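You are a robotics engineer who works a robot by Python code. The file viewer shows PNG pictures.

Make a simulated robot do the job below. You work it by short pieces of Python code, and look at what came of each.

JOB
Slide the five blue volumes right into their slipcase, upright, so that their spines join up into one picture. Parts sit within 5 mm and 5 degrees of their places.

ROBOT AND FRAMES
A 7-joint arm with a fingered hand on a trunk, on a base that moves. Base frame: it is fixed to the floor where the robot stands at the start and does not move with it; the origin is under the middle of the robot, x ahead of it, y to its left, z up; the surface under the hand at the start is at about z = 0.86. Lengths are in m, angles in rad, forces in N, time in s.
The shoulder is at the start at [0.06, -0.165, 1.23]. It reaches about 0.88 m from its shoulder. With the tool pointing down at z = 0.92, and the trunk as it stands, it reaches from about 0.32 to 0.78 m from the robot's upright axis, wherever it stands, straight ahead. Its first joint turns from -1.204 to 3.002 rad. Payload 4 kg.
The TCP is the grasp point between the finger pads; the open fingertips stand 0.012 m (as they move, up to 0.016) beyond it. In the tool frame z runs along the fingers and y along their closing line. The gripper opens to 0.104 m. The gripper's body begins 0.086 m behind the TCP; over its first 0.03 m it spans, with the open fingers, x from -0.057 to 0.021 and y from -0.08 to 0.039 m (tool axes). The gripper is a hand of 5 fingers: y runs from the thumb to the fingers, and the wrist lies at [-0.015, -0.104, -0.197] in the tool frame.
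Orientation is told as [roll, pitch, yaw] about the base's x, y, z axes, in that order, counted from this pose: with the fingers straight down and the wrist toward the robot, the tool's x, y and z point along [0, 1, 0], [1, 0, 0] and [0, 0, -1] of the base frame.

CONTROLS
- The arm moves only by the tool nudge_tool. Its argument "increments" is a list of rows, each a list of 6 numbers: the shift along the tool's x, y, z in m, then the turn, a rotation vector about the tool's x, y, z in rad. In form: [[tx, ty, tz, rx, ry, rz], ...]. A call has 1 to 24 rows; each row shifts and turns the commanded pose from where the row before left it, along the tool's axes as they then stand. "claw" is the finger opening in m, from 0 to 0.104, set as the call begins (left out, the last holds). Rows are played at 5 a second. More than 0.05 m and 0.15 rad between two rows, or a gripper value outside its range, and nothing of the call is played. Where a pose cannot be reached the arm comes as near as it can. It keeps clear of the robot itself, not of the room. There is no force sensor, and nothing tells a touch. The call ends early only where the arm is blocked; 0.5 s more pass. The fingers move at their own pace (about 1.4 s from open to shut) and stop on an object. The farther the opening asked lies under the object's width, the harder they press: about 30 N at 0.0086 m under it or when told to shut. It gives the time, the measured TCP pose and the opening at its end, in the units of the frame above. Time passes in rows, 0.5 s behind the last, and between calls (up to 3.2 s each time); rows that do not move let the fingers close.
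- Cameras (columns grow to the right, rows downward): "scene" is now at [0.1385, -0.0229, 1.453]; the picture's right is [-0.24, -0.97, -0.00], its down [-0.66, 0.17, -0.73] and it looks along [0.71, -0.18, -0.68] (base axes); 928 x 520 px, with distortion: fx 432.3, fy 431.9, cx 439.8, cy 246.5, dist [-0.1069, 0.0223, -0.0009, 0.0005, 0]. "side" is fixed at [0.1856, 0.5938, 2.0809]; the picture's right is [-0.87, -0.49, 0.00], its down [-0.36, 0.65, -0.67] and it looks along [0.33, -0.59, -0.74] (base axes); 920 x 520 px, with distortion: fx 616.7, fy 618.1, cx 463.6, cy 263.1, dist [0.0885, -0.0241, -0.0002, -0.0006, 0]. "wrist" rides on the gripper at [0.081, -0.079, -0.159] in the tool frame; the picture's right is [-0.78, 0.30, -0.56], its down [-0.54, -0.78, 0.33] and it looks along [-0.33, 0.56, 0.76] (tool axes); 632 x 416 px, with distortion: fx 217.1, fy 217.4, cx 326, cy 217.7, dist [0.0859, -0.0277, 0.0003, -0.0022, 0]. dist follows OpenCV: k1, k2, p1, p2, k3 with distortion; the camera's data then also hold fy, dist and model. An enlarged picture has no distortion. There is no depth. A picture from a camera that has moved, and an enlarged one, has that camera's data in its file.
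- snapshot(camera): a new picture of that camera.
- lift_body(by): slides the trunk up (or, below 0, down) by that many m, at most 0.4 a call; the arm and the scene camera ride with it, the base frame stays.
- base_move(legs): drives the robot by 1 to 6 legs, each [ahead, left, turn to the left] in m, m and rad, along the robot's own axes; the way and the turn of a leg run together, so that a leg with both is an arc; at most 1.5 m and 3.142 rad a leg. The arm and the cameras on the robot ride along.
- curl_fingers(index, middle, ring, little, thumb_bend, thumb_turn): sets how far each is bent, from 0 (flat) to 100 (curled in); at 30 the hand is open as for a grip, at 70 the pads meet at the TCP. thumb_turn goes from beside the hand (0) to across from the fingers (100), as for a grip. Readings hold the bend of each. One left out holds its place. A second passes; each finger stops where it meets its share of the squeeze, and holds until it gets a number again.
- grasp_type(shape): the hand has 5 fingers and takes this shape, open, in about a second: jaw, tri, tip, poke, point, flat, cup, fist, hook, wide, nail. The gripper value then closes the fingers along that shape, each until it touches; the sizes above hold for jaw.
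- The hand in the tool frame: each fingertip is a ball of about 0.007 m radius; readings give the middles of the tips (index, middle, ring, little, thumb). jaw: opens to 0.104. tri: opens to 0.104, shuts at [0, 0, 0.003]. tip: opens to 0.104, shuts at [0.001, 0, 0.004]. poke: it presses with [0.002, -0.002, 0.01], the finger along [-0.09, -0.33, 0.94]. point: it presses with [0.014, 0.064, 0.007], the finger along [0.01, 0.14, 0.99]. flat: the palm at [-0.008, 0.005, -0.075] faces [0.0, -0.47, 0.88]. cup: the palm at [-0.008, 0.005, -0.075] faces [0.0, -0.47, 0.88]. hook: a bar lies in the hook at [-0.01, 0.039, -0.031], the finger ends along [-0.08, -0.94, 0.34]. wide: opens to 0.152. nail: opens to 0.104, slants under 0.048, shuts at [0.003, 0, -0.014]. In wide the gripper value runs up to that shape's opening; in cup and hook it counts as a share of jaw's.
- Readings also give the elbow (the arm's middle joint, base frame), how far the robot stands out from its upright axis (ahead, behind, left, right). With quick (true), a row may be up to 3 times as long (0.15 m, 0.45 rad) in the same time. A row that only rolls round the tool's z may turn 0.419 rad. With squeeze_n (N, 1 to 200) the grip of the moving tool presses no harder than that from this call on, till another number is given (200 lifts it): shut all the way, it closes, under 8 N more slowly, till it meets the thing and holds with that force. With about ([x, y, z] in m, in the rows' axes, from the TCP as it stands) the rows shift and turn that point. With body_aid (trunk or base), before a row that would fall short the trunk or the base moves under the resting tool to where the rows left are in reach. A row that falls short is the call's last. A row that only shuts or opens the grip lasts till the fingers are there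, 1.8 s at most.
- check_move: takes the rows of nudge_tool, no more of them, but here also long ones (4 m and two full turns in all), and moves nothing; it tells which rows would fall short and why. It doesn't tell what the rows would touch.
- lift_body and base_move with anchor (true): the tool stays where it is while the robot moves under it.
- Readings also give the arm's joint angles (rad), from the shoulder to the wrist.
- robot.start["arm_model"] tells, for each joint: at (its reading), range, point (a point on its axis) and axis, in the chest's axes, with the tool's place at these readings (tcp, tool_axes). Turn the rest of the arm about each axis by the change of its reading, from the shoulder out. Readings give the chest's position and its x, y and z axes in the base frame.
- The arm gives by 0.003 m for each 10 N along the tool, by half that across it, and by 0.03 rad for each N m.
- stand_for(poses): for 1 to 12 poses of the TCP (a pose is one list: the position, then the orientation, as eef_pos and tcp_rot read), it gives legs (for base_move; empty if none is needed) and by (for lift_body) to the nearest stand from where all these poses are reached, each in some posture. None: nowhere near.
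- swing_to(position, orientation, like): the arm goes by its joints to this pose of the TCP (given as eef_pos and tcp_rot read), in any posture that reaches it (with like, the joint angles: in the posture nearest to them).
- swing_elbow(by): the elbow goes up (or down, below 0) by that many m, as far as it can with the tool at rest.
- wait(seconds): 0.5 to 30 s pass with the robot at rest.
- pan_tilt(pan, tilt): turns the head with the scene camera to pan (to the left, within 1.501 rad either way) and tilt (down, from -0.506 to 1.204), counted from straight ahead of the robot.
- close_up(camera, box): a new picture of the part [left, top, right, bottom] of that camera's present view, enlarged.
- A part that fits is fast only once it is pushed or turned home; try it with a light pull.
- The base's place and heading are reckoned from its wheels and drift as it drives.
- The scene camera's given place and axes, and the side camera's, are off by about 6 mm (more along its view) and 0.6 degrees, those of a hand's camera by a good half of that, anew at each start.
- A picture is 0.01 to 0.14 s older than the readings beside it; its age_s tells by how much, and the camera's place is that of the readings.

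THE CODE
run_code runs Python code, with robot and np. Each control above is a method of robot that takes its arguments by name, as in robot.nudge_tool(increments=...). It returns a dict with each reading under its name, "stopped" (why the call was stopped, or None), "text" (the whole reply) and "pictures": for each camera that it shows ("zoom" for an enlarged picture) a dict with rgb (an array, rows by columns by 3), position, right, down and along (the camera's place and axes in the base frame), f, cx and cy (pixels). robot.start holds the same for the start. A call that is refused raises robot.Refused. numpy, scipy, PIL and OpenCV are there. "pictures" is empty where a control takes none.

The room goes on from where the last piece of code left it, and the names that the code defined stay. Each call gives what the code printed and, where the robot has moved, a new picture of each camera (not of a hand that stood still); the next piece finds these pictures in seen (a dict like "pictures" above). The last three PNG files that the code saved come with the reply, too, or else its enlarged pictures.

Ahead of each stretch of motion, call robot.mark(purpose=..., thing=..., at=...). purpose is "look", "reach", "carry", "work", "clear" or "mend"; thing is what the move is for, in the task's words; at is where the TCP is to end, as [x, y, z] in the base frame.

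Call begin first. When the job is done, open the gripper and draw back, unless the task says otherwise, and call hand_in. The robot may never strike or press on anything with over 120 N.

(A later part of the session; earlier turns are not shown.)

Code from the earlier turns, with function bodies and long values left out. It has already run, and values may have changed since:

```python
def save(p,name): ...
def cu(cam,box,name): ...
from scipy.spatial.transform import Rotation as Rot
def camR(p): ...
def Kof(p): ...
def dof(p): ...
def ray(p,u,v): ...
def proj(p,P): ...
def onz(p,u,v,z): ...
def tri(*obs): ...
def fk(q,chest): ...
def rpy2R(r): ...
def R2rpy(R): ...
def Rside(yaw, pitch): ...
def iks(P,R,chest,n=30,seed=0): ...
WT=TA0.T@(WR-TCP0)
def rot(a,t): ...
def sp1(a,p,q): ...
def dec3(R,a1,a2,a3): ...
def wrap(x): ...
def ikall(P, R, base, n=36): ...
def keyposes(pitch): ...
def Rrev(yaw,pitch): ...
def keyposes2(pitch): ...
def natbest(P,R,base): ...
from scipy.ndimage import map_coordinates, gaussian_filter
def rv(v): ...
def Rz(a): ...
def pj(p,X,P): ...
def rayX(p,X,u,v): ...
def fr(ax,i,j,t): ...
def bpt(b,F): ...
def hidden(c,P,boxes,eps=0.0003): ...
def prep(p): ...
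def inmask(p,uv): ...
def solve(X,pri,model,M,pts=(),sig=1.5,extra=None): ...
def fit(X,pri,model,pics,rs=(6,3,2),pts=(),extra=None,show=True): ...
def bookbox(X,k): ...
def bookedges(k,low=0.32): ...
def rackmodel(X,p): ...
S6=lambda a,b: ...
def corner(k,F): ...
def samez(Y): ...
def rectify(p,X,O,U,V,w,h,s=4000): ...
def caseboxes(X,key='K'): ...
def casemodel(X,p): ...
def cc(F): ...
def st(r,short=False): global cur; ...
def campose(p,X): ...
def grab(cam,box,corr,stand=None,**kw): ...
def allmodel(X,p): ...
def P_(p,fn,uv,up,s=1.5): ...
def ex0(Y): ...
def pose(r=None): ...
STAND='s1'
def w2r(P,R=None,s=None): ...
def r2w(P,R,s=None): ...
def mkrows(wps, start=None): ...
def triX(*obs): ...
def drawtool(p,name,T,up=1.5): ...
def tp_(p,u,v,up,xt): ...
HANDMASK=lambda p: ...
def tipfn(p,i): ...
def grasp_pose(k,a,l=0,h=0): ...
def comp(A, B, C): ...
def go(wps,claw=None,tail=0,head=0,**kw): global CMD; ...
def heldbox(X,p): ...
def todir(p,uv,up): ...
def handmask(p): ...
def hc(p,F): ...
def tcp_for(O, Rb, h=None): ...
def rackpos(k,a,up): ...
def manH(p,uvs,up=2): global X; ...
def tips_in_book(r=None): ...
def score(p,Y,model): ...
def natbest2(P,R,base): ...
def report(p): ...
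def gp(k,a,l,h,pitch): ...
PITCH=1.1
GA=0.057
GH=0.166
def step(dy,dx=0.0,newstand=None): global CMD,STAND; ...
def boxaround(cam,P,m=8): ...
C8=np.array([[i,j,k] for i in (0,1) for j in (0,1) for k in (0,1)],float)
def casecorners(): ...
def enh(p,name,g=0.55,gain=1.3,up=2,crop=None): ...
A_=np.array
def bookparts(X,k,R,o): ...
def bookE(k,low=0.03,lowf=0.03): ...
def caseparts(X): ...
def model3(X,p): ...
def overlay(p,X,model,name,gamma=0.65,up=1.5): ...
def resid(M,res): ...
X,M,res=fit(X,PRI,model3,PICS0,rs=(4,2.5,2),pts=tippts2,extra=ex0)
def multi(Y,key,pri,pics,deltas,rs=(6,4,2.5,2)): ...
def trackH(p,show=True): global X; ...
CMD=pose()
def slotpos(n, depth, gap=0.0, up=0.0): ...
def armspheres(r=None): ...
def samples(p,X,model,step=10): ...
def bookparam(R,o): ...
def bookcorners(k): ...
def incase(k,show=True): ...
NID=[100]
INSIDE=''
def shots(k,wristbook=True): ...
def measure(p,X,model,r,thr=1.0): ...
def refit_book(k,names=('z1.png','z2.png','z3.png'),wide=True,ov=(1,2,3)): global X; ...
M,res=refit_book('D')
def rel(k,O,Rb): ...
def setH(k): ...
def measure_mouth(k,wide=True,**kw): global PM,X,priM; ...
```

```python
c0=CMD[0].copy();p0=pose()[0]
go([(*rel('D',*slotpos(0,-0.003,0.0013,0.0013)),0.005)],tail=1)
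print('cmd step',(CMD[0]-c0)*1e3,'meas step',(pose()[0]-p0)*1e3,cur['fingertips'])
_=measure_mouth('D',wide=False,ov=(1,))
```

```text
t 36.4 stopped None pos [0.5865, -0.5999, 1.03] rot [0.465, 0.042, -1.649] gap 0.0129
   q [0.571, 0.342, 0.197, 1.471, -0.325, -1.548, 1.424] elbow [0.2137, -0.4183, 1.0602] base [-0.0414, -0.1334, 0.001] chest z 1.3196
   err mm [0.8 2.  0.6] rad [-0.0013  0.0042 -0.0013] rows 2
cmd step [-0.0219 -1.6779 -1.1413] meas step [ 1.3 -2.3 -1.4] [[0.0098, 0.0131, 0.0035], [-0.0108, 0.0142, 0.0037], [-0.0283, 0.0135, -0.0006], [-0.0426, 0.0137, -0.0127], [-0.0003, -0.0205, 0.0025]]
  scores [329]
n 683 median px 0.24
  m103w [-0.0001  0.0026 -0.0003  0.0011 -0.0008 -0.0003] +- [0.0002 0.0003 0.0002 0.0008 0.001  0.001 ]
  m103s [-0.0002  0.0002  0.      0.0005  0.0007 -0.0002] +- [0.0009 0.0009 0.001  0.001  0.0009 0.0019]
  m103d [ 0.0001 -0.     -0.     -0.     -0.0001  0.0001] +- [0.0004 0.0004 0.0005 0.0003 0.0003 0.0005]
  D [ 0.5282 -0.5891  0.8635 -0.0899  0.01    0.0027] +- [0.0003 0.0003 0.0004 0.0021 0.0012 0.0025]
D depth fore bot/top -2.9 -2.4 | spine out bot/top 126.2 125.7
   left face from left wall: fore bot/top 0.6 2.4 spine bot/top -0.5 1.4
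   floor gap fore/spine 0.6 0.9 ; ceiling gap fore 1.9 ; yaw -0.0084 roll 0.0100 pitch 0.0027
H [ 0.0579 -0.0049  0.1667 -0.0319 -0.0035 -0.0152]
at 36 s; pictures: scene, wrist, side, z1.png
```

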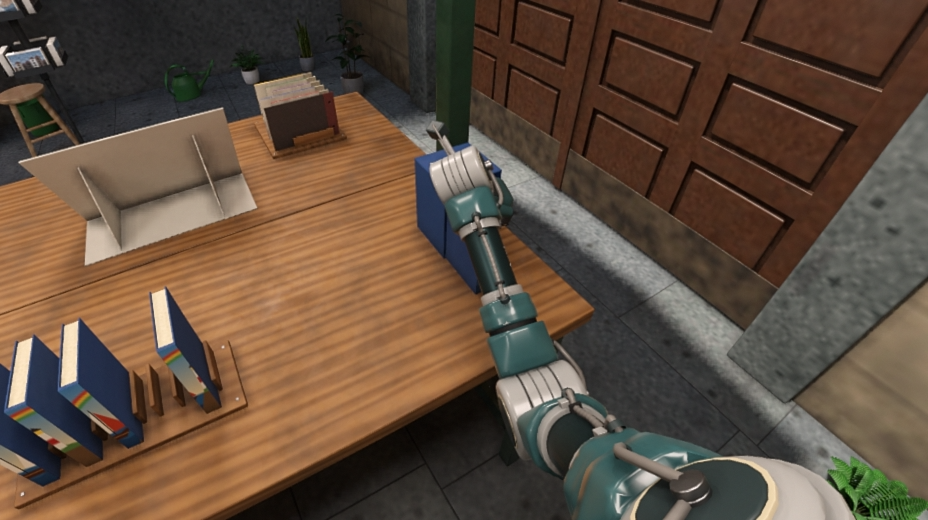

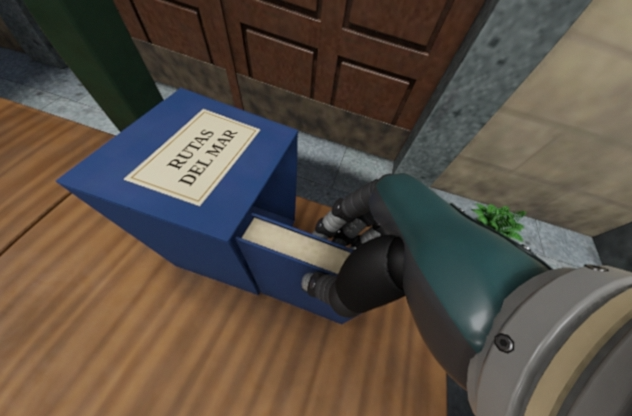

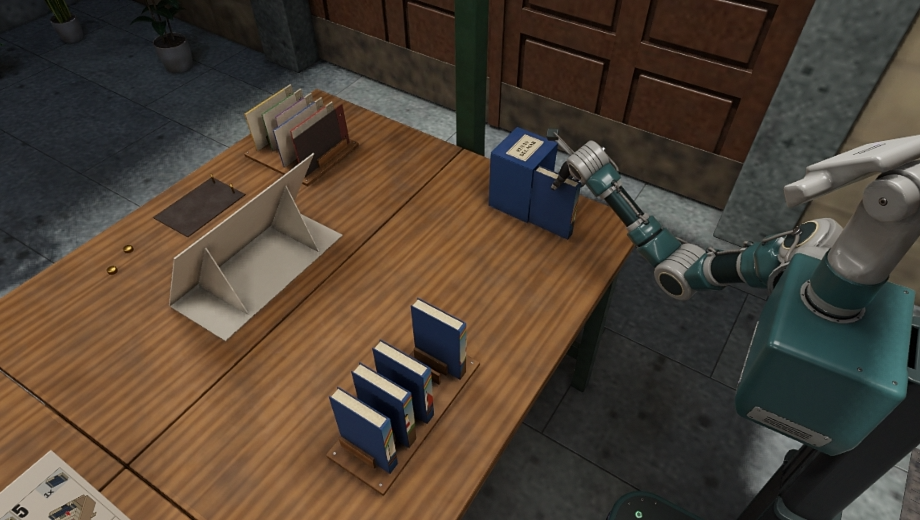

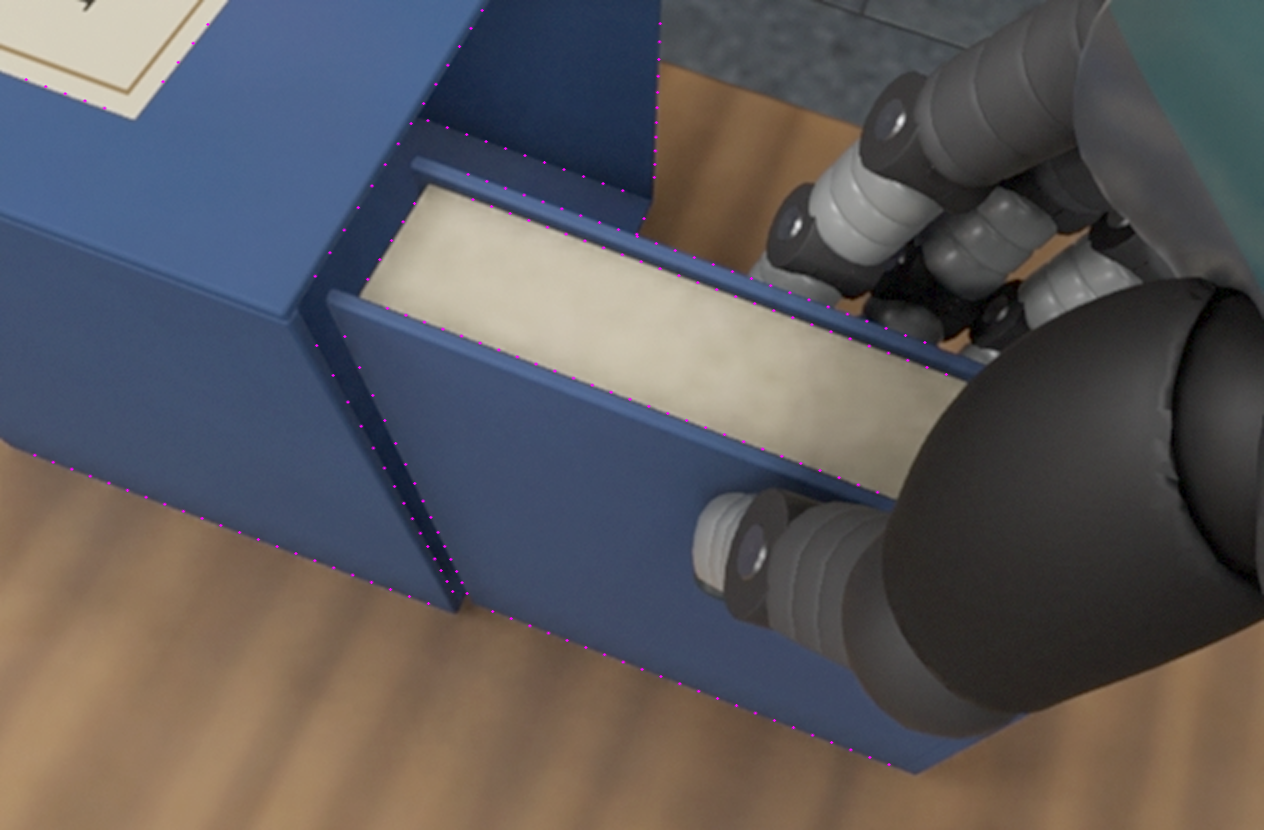

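```python
def blend(k,O,Rb,f):
    # aim: position of the fore-edge middle fully, the turn only by the share f
    b=bookbox(X,k);Rn=rv(f*Rot.from_matrix(Rb@b[0].T).as_rotvec())@b[0];m=A_([X['dim'][0],0,X['dim'][2]/2])
    return rel(k,O+Rb@m-Rn@m,Rn)
go([(*blend('D',*slotpos(0,0.008,0.0022,0.001),0.6),0.003)])
print(cur['fingertips'])
_=measure_mouth('D',wide=False,ov=(1,2))
```

```text
t 37.6 stopped None pos [0.5972, -0.6016, 1.0321] rot [0.47, 0.04, -1.64] gap 0.0128
   q [0.602, 0.344, 0.187, 1.422, -0.328, -1.522, 1.424] elbow [0.2202, -0.4158, 1.0644] base [-0.0414, -0.1334, 0.001] chest z 1.3197
   err mm [1.  1.8 2.4] rad [0.0025 0.0004 0.0024] rows 4
[[0.0053, 0.0142, 0.0041], [-0.0108, 0.0142, 0.0037], [-0.0275, 0.0128, -0.001], [-0.0408, 0.0112, -0.0124], [-0.0003, -0.0205, 0.0025]]
  scores [310]
n 631 median px 0.19
  m104w [-0.0002  0.0011 -0.0002  0.0001 -0.0017 -0.0006] +- [0.0002 0.0002 0.0002 0.0008 0.0011 0.0011]
  m104s [-0.0002  0.0001  0.      0.0004  0.0007 -0.0002] +- [0.0009 0.0009 0.001  0.001  0.0009 0.0019]
  m104d [ 0.0001 -0.0001 -0.0001 -0.     -0.0001  0.0001] +- [0.0004 0.0004 0.0005 0.0003 0.0003 0.0005]
  D [ 0.5323 -0.5834  0.8683 -0.143   0.0327  0.0443] +- [0.0004 0.0004 0.0006 0.003  0.0012 0.0051]
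D depth fore bot/top 0.3 8.1 | spine out bot/top 122.6 114.8
   left face from left wall: fore bot/top 1.0 7.5 spine bot/top -6.5 0.1
   floor gap fore/spine 0.3 5.8 ; ceiling gap fore 2.5 ; yaw -0.0615 roll 0.0327 pitch 0.0443
H [ 0.0589 -0.0044  0.1668 -0.0055  0.0406 -0.078 ]
at 38 s; pictures: scene, wrist, side, z1.png, z2.png
```

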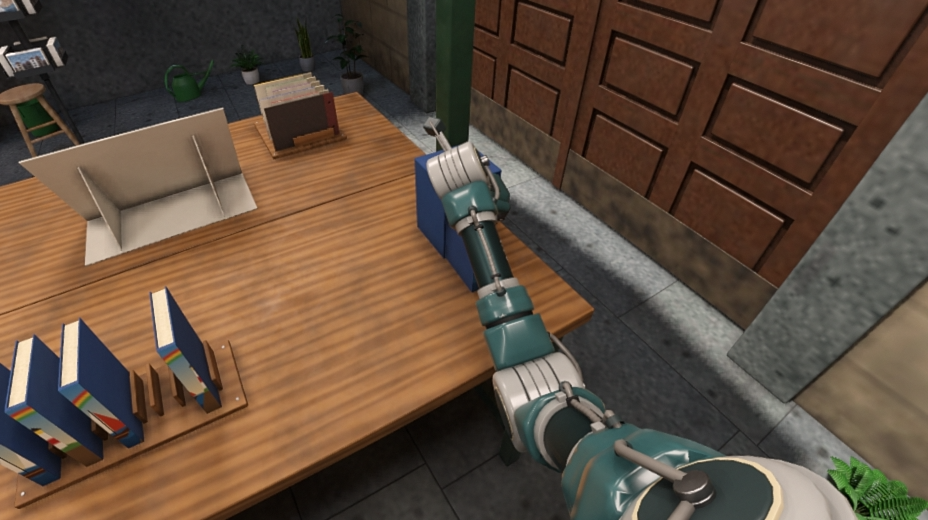

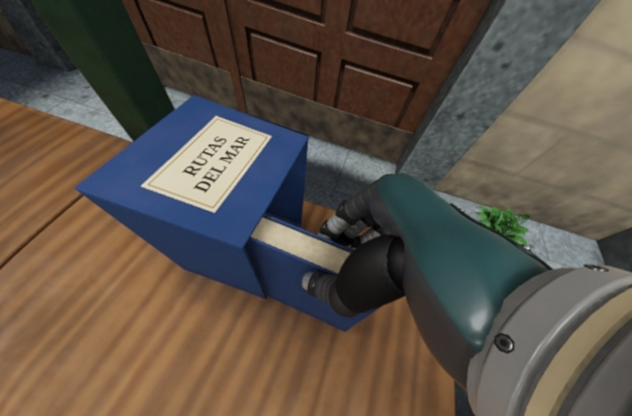

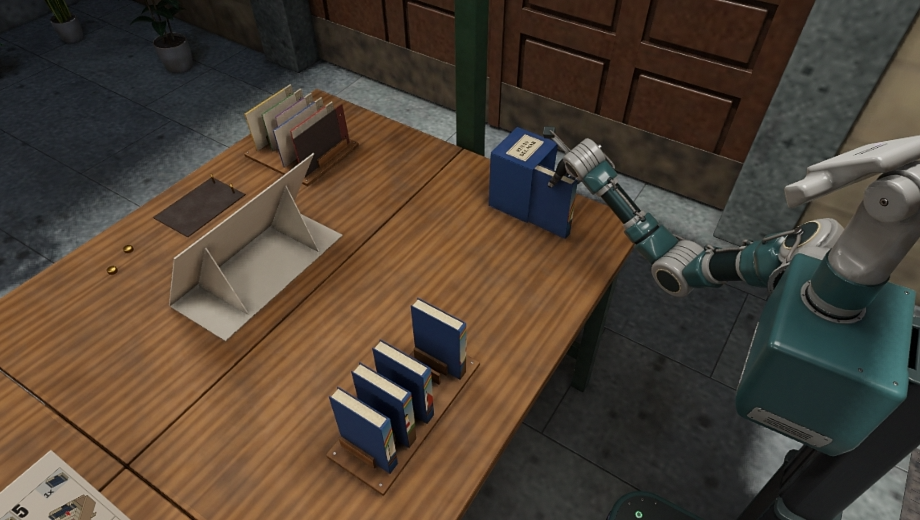

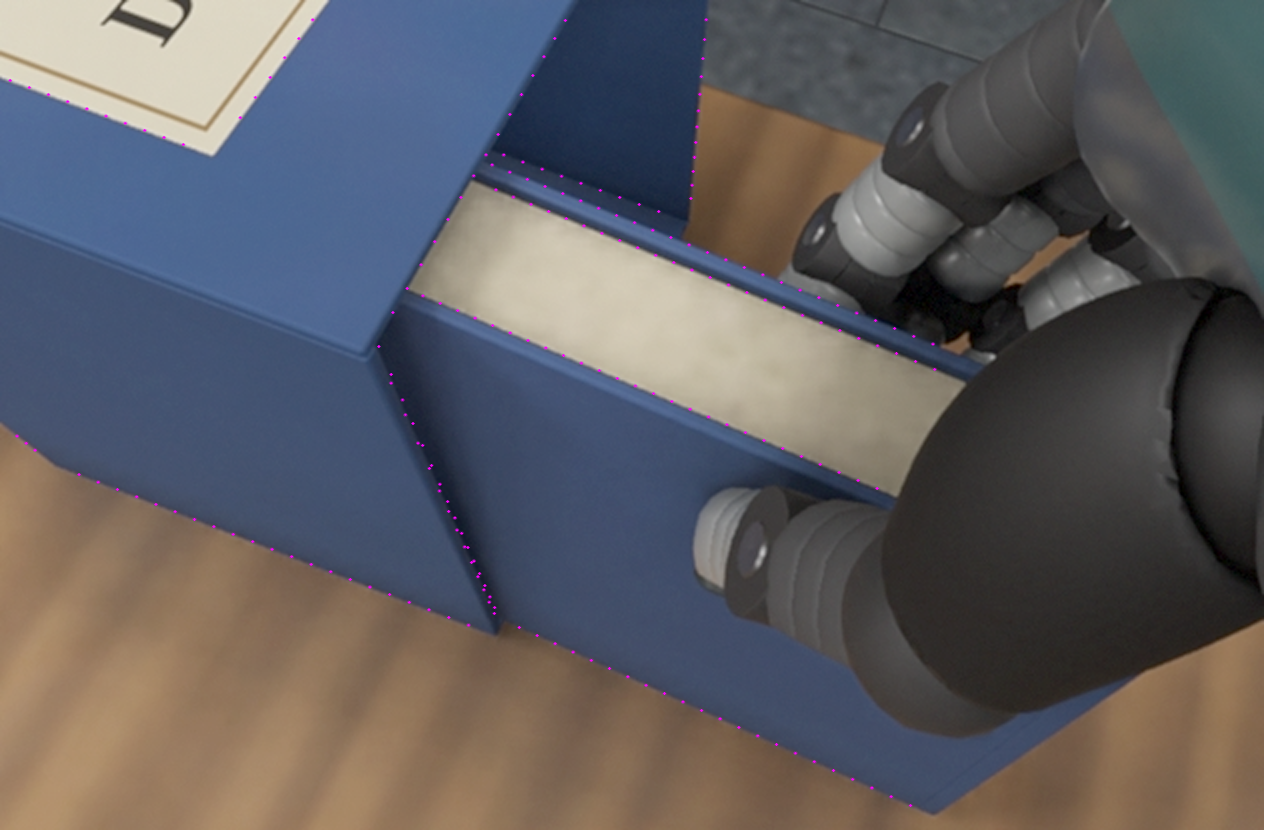

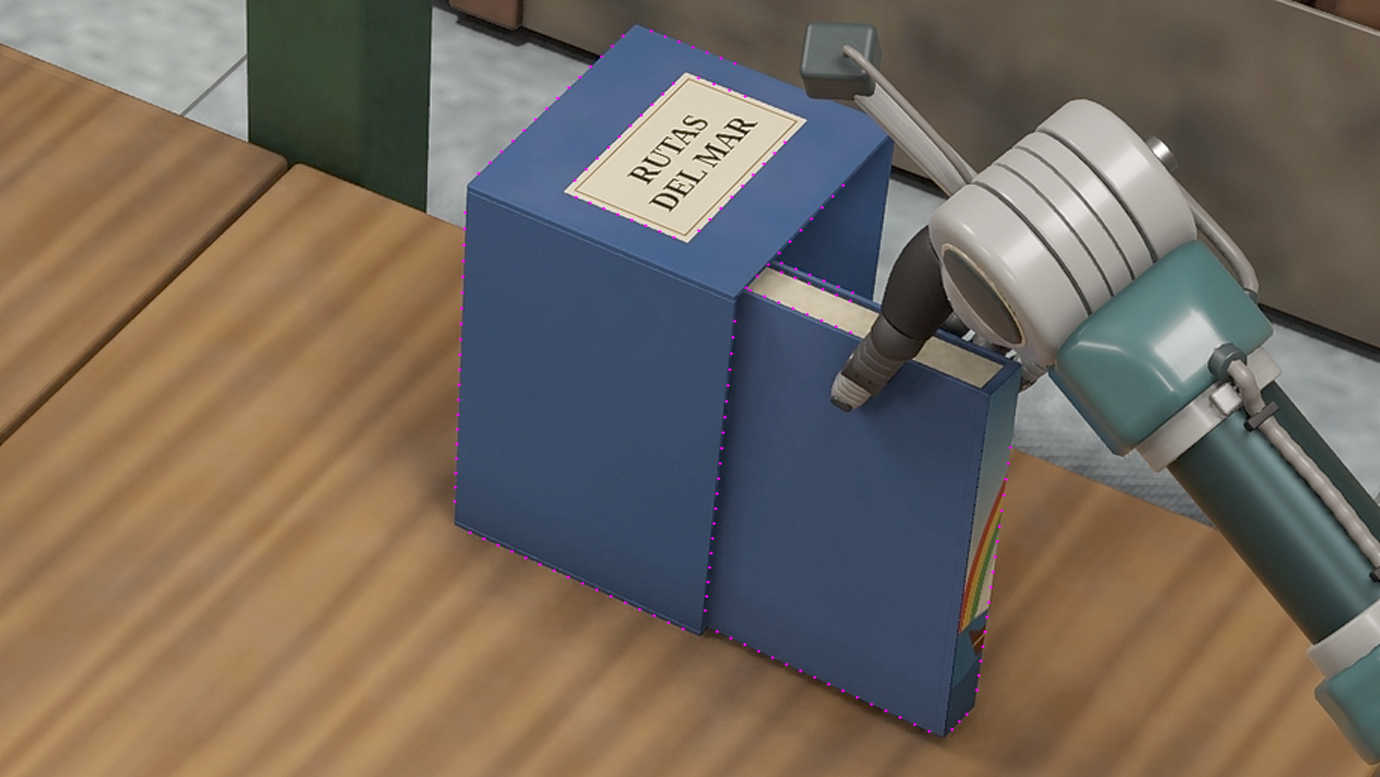

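```python
def zoomat(cam,P,half,n,**kw):
    p=robot.snapshot(camera=cam)['pictures'][cam];uv=proj(p,w2r(P) if cam!='side' else P)[0]
    c={'wrist':'w','scene':'s','side':'d'}[cam]
    return grab(cam,[uv[0]-half*1.5,uv[1]-half,uv[0]+half*1.5,uv[1]+half],['c'+c,n+c],None if cam=='side' else STAND,**kw)
def mname(): return 'm%d'%NID[0]
Pc=bpt(bookbox(X,'D'),A_([[1,1,0.03]]))[0]
ims=[]
for cam,h in (('wrist',18),('scene',18),('side',14)):
    z=zoomat(cam,Pc,h,mname(),case=1,books='D',lowf=.03);enh(z,'z%d.png'%(len(ims)+1),g=0.5,gain=1.5,up=1.5);ims.append(z)
```

```text
at 38 s; pictures: z1.png, z2.png, z3.png
```

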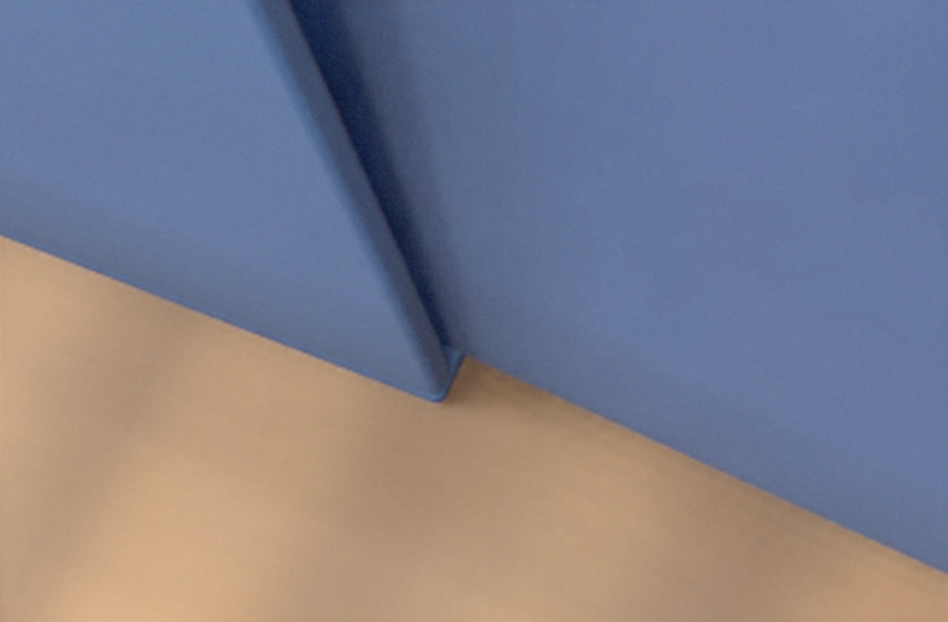

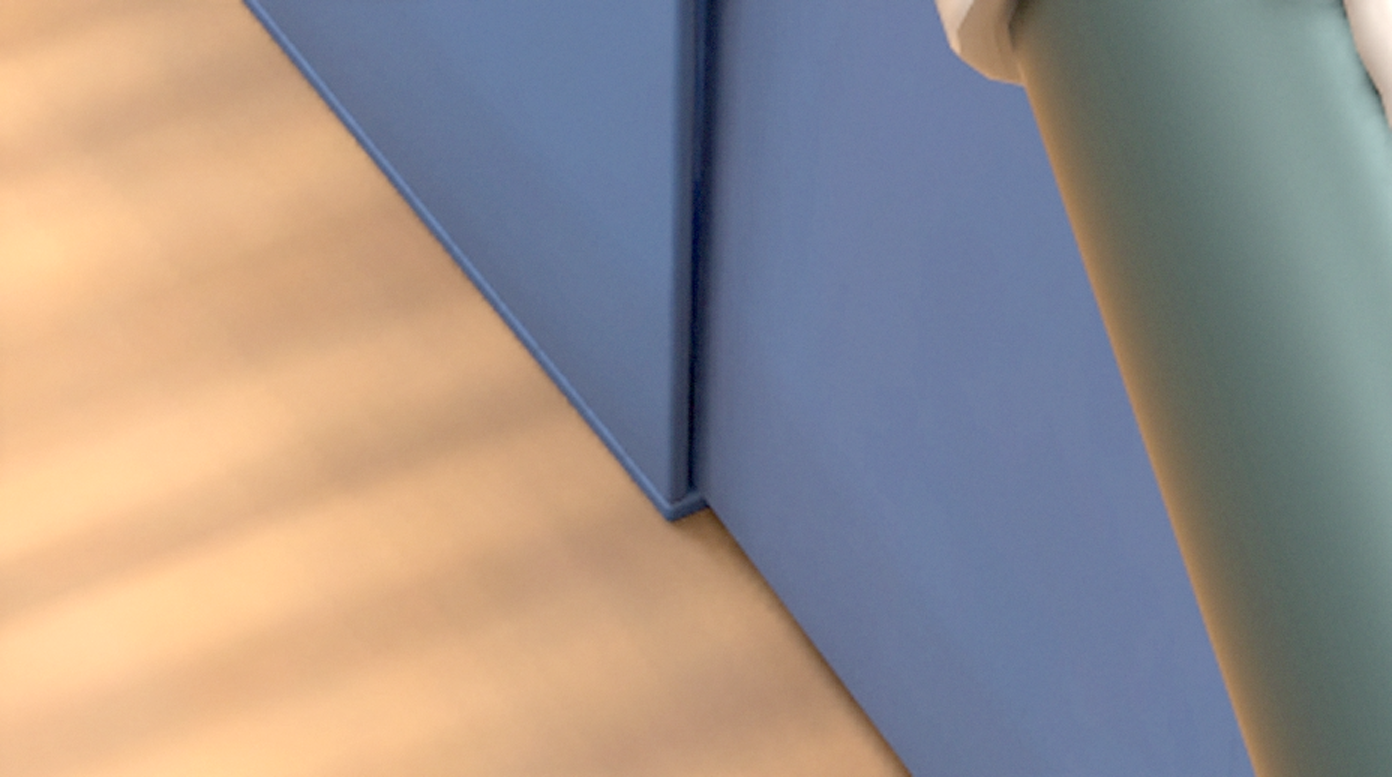

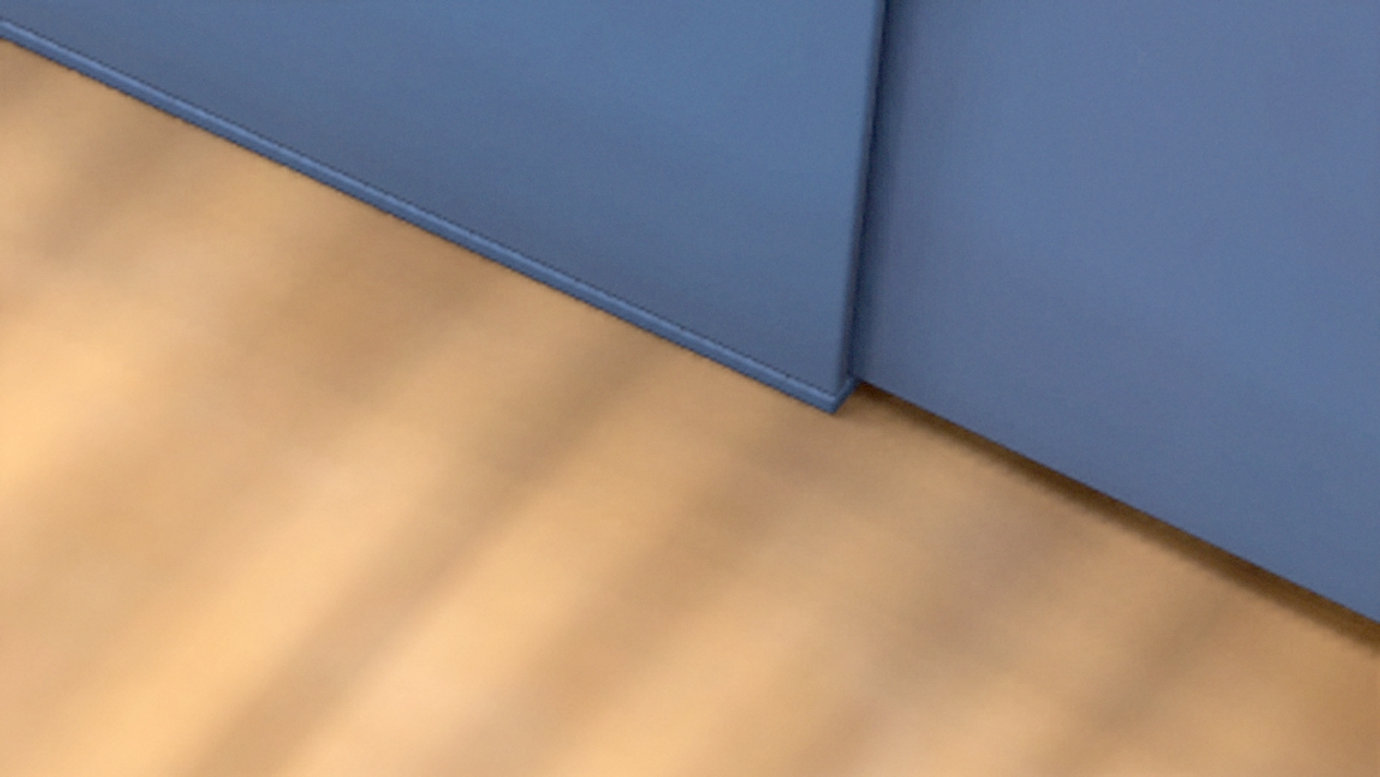

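```python
def aim(k,n,depth,gap,up,f=(1,1,1),pitch=0.0,yaw=0.0,extra=(0,0,0)):
    # fore-bottom middle goes to (depth,gap,up); roll, pitch, yaw are corrected by the shares f
    b=bookbox(X,k);O,Rb=slotpos(n,depth,gap,up);m=A_([X['dim'][0],0,0])
    w=Rot.from_matrix(Rb.T@b[0]).as_rotvec();w=w+A_(f)*(A_([0,pitch,yaw])-w);Rn=Rb@rv(w)
    P,R=rel(k,O+Rb@m-Rn@m,Rn);return P+A_(extra),R
t=aim('D',0,-0.001,0.002,0.002,f=(0.7,0.5,0.7),extra=(0,0,0.001));print((t[0]-CMD[0])*1e3)
robot.mark(purpose='mend',thing='first blue volume',at=list(t[0]))
go([(*t,0.003)],tail=1)
print(cur['fingertips'])
_=measure_mouth('D',wide=True,ov=(1,2))
```

```text
[-4.5697  0.7167  1.5648]
t 39.2 stopped None pos [0.5926, -0.6006, 1.0328] rot [0.491, 0.009, -1.599] gap 0.0128
   q [0.557, 0.349, 0.192, 1.48, -0.314, -1.492, 1.401] elbow [0.2067, -0.4194, 1.0571] base [-0.0413, -0.1334, 0.001] chest z 1.3196
   err mm [1.  2.1 1.5] rad [-0.0042  0.0005 -0.0003] rows 3
[[0.0068, 0.0136, 0.0037], [-0.0108, 0.0142, 0.0037], [-0.0285, 0.013, 0.0002], [-0.0424, 0.0121, -0.0138], [-0.0003, -0.0205, 0.0025]]
  scores [338, 338, 296, 338, 338, 338, 338]
n 676 median px 0.18
  m105w [-0.0005  0.001  -0.0004  0.0016 -0.0004  0.0001] +- [0.0002 0.0002 0.0002 0.0008 0.001  0.0011]
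  m105s [-0.0001  0.0002 -0.      0.0007  0.0006 -0.    ] +- [0.0009 0.0009 0.001  0.001  0.0009 0.0019]
  m105d [ 0.0001 -0.0001 -0.     -0.     -0.0001  0.0001] +- [0.0004 0.0004 0.0005 0.0003 0.0003 0.0005]
  D [ 0.5326 -0.5934  0.8659 -0.0759 -0.0017  0.0074] +- [0.0003 0.0003 0.0004 0.0021 0.0012 0.0025]
D depth fore bot/top 1.8 3.2 | spine out bot/top 121.5 120.1
   left face from left wall: fore bot/top 2.7 2.4 spine bot/top 3.4 3.1
   floor gap fore/spine 2.5 3.4 ; ceiling gap fore 0.1 ; yaw 0.0056 roll -0.0017 pitch 0.0074
H [ 0.0584 -0.0039  0.1673 -0.011   0.0274 -0.051 ]
at 39 s; pictures: scene, wrist, side, z1.png, z2.png
```

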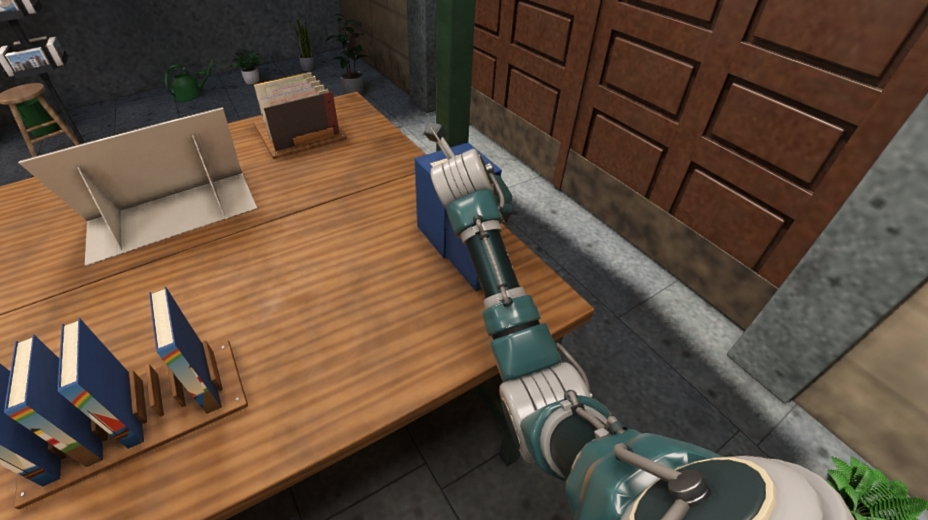

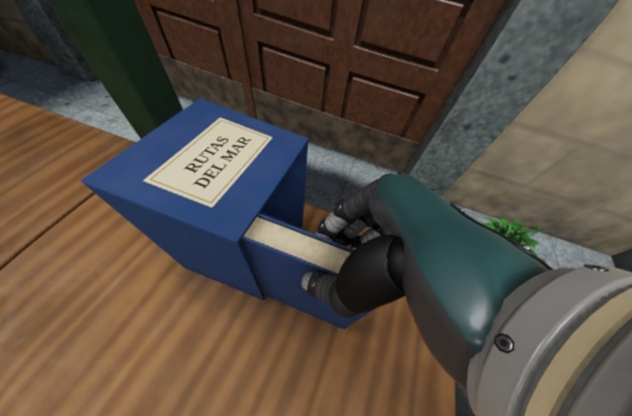

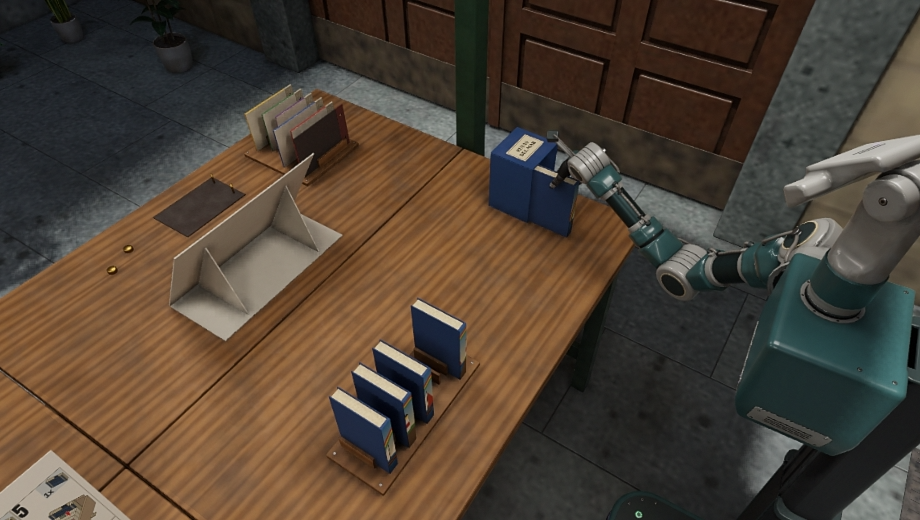

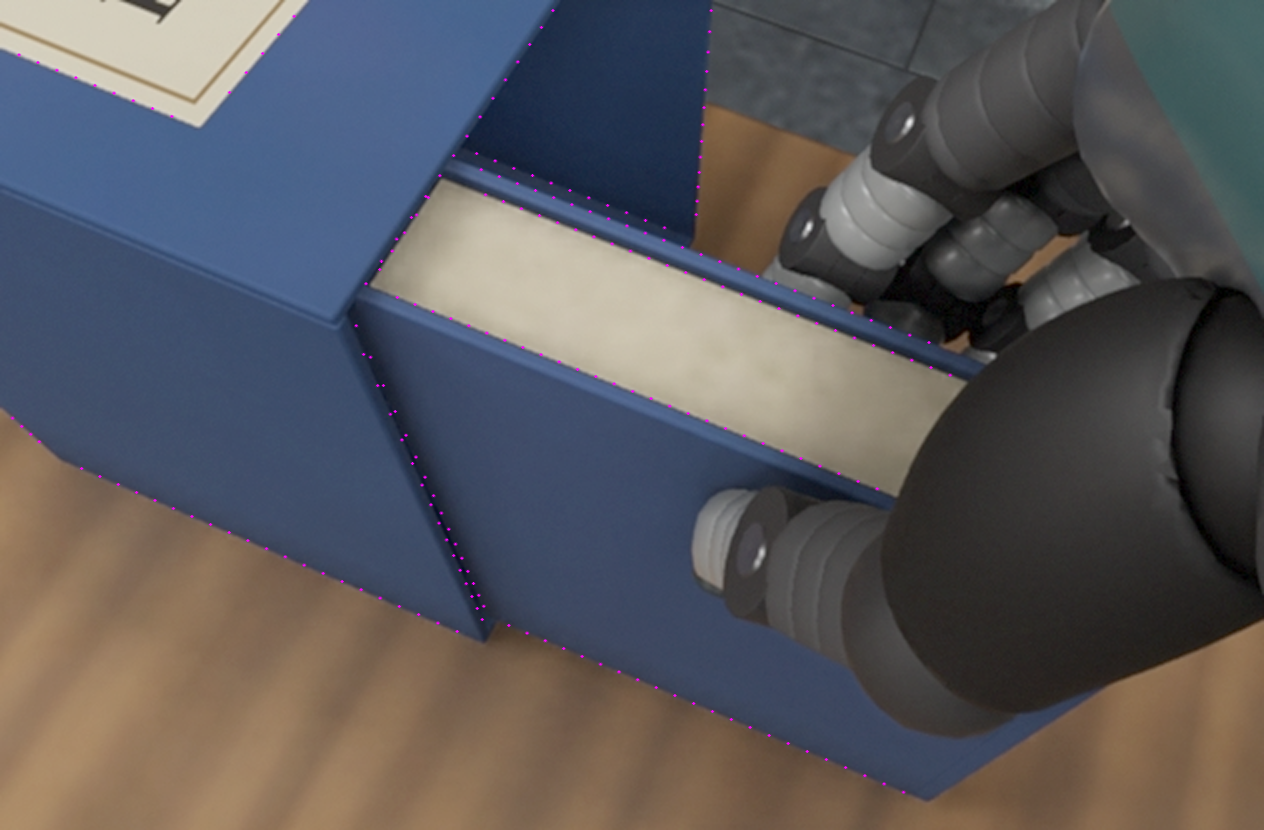

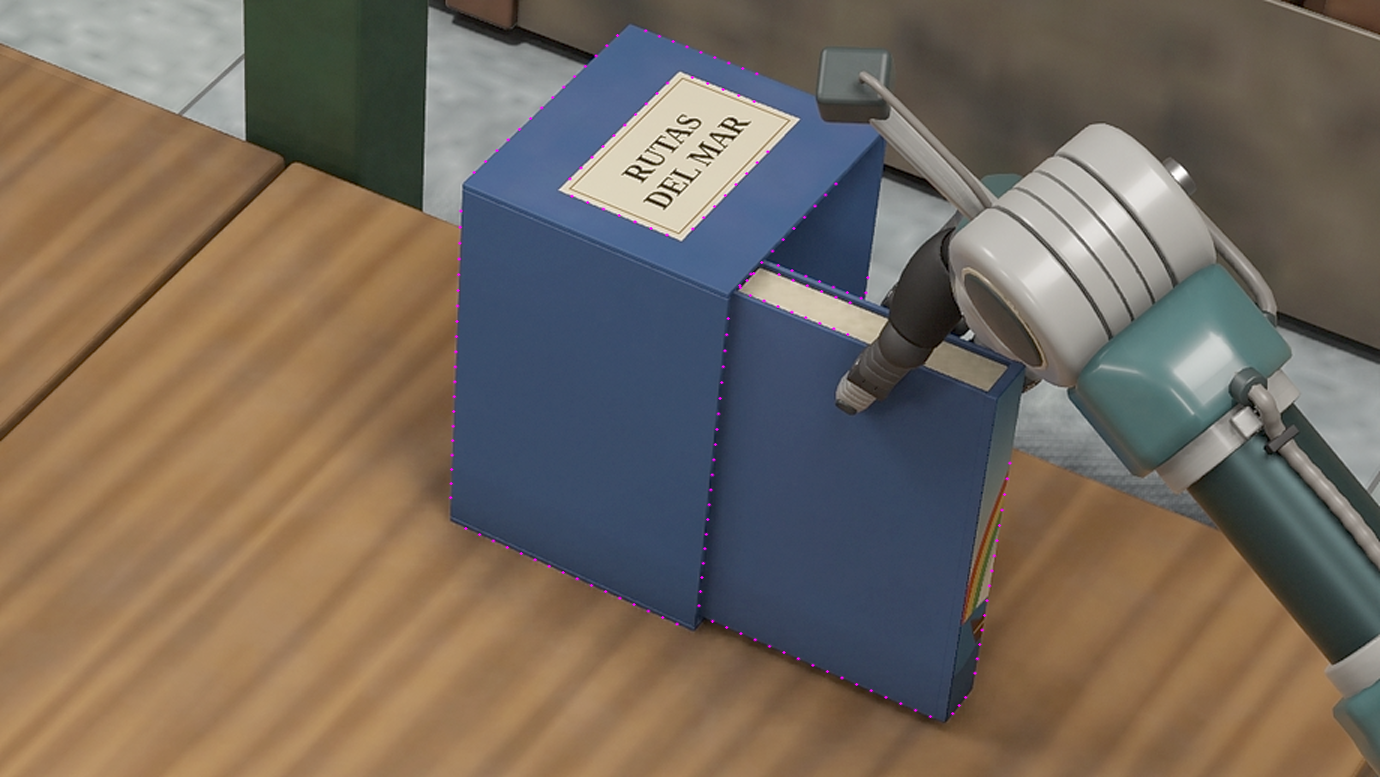

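```python
w1=aim('D',0,0.012,0.002,0.0018,f=(0.3,0.3,0.3));w2=aim('D',0,0.049,0.0008,0.0016,f=(0.6,0.6,0.6))
robot.mark(purpose='carry',thing='first blue volume',at=list(w2[0]))
go([(*w1,0.006),(*w2,0.008)])
print(cur['fingertips'])
_=measure_mouth('D',wide=True,ov=(1,2))
```

```text
t 41.2 stopped None pos [0.6392, -0.6045, 1.032] rot [0.498, 0.013, -1.6] gap 0.0128
   q [0.691, 0.337, 0.152, 1.265, -0.349, -1.401, 1.44] elbow [0.2436, -0.4115, 1.0849] base [-0.0414, -0.1334, 0.001] chest z 1.3202
   err mm [1.1 0.1 1.9] rad [-0.0011 -0.0021  0.0019] rows 7
[[0.0068, 0.0136, 0.0037], [-0.0108, 0.0142, 0.0037], [-0.0285, 0.013, 0.0002], [-0.0424, 0.0121, -0.0138], [-0.0003, -0.0205, 0.0025]]
  scores [231, 231, 231, 231, 231, 231, 231]
n 509 median px 0.25
  m106w [ 0.0005  0.0012  0.0004  0.0013 -0.0005  0.0041] +- [0.0003 0.0002 0.0002 0.0009 0.0013 0.0013]
  m106s [-0.0002  0.0001 -0.0001  0.0005  0.0008 -0.0001] +- [0.0009 0.0009 0.001  0.001  0.0009 0.0019]
  m106d [ 0.0001 -0.     -0.0001 -0.0001 -0.0001  0.0001] +- [0.0004 0.0004 0.0005 0.0003 0.0003 0.0005]
  D [ 0.5803 -0.5953  0.8648 -0.0731  0.0018 -0.0005] +- [0.0005 0.0004 0.0006 0.006  0.0015 0.0057]
D depth fore bot/top 49.5 49.4 | spine out bot/top 73.8 73.9
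   left face from left wall: fore bot/top 0.5 0.8 spine bot/top 1.5 1.9
   floor gap fore/spine 2.3 2.2 ; ceiling gap fore 0.2 ; yaw 0.0084 roll 0.0018 pitch -0.0005
H [ 0.0588 -0.0053  0.1672 -0.0118  0.0263 -0.0471]
at 41 s; pictures: scene, wrist, side, z1.png, z2.png
```

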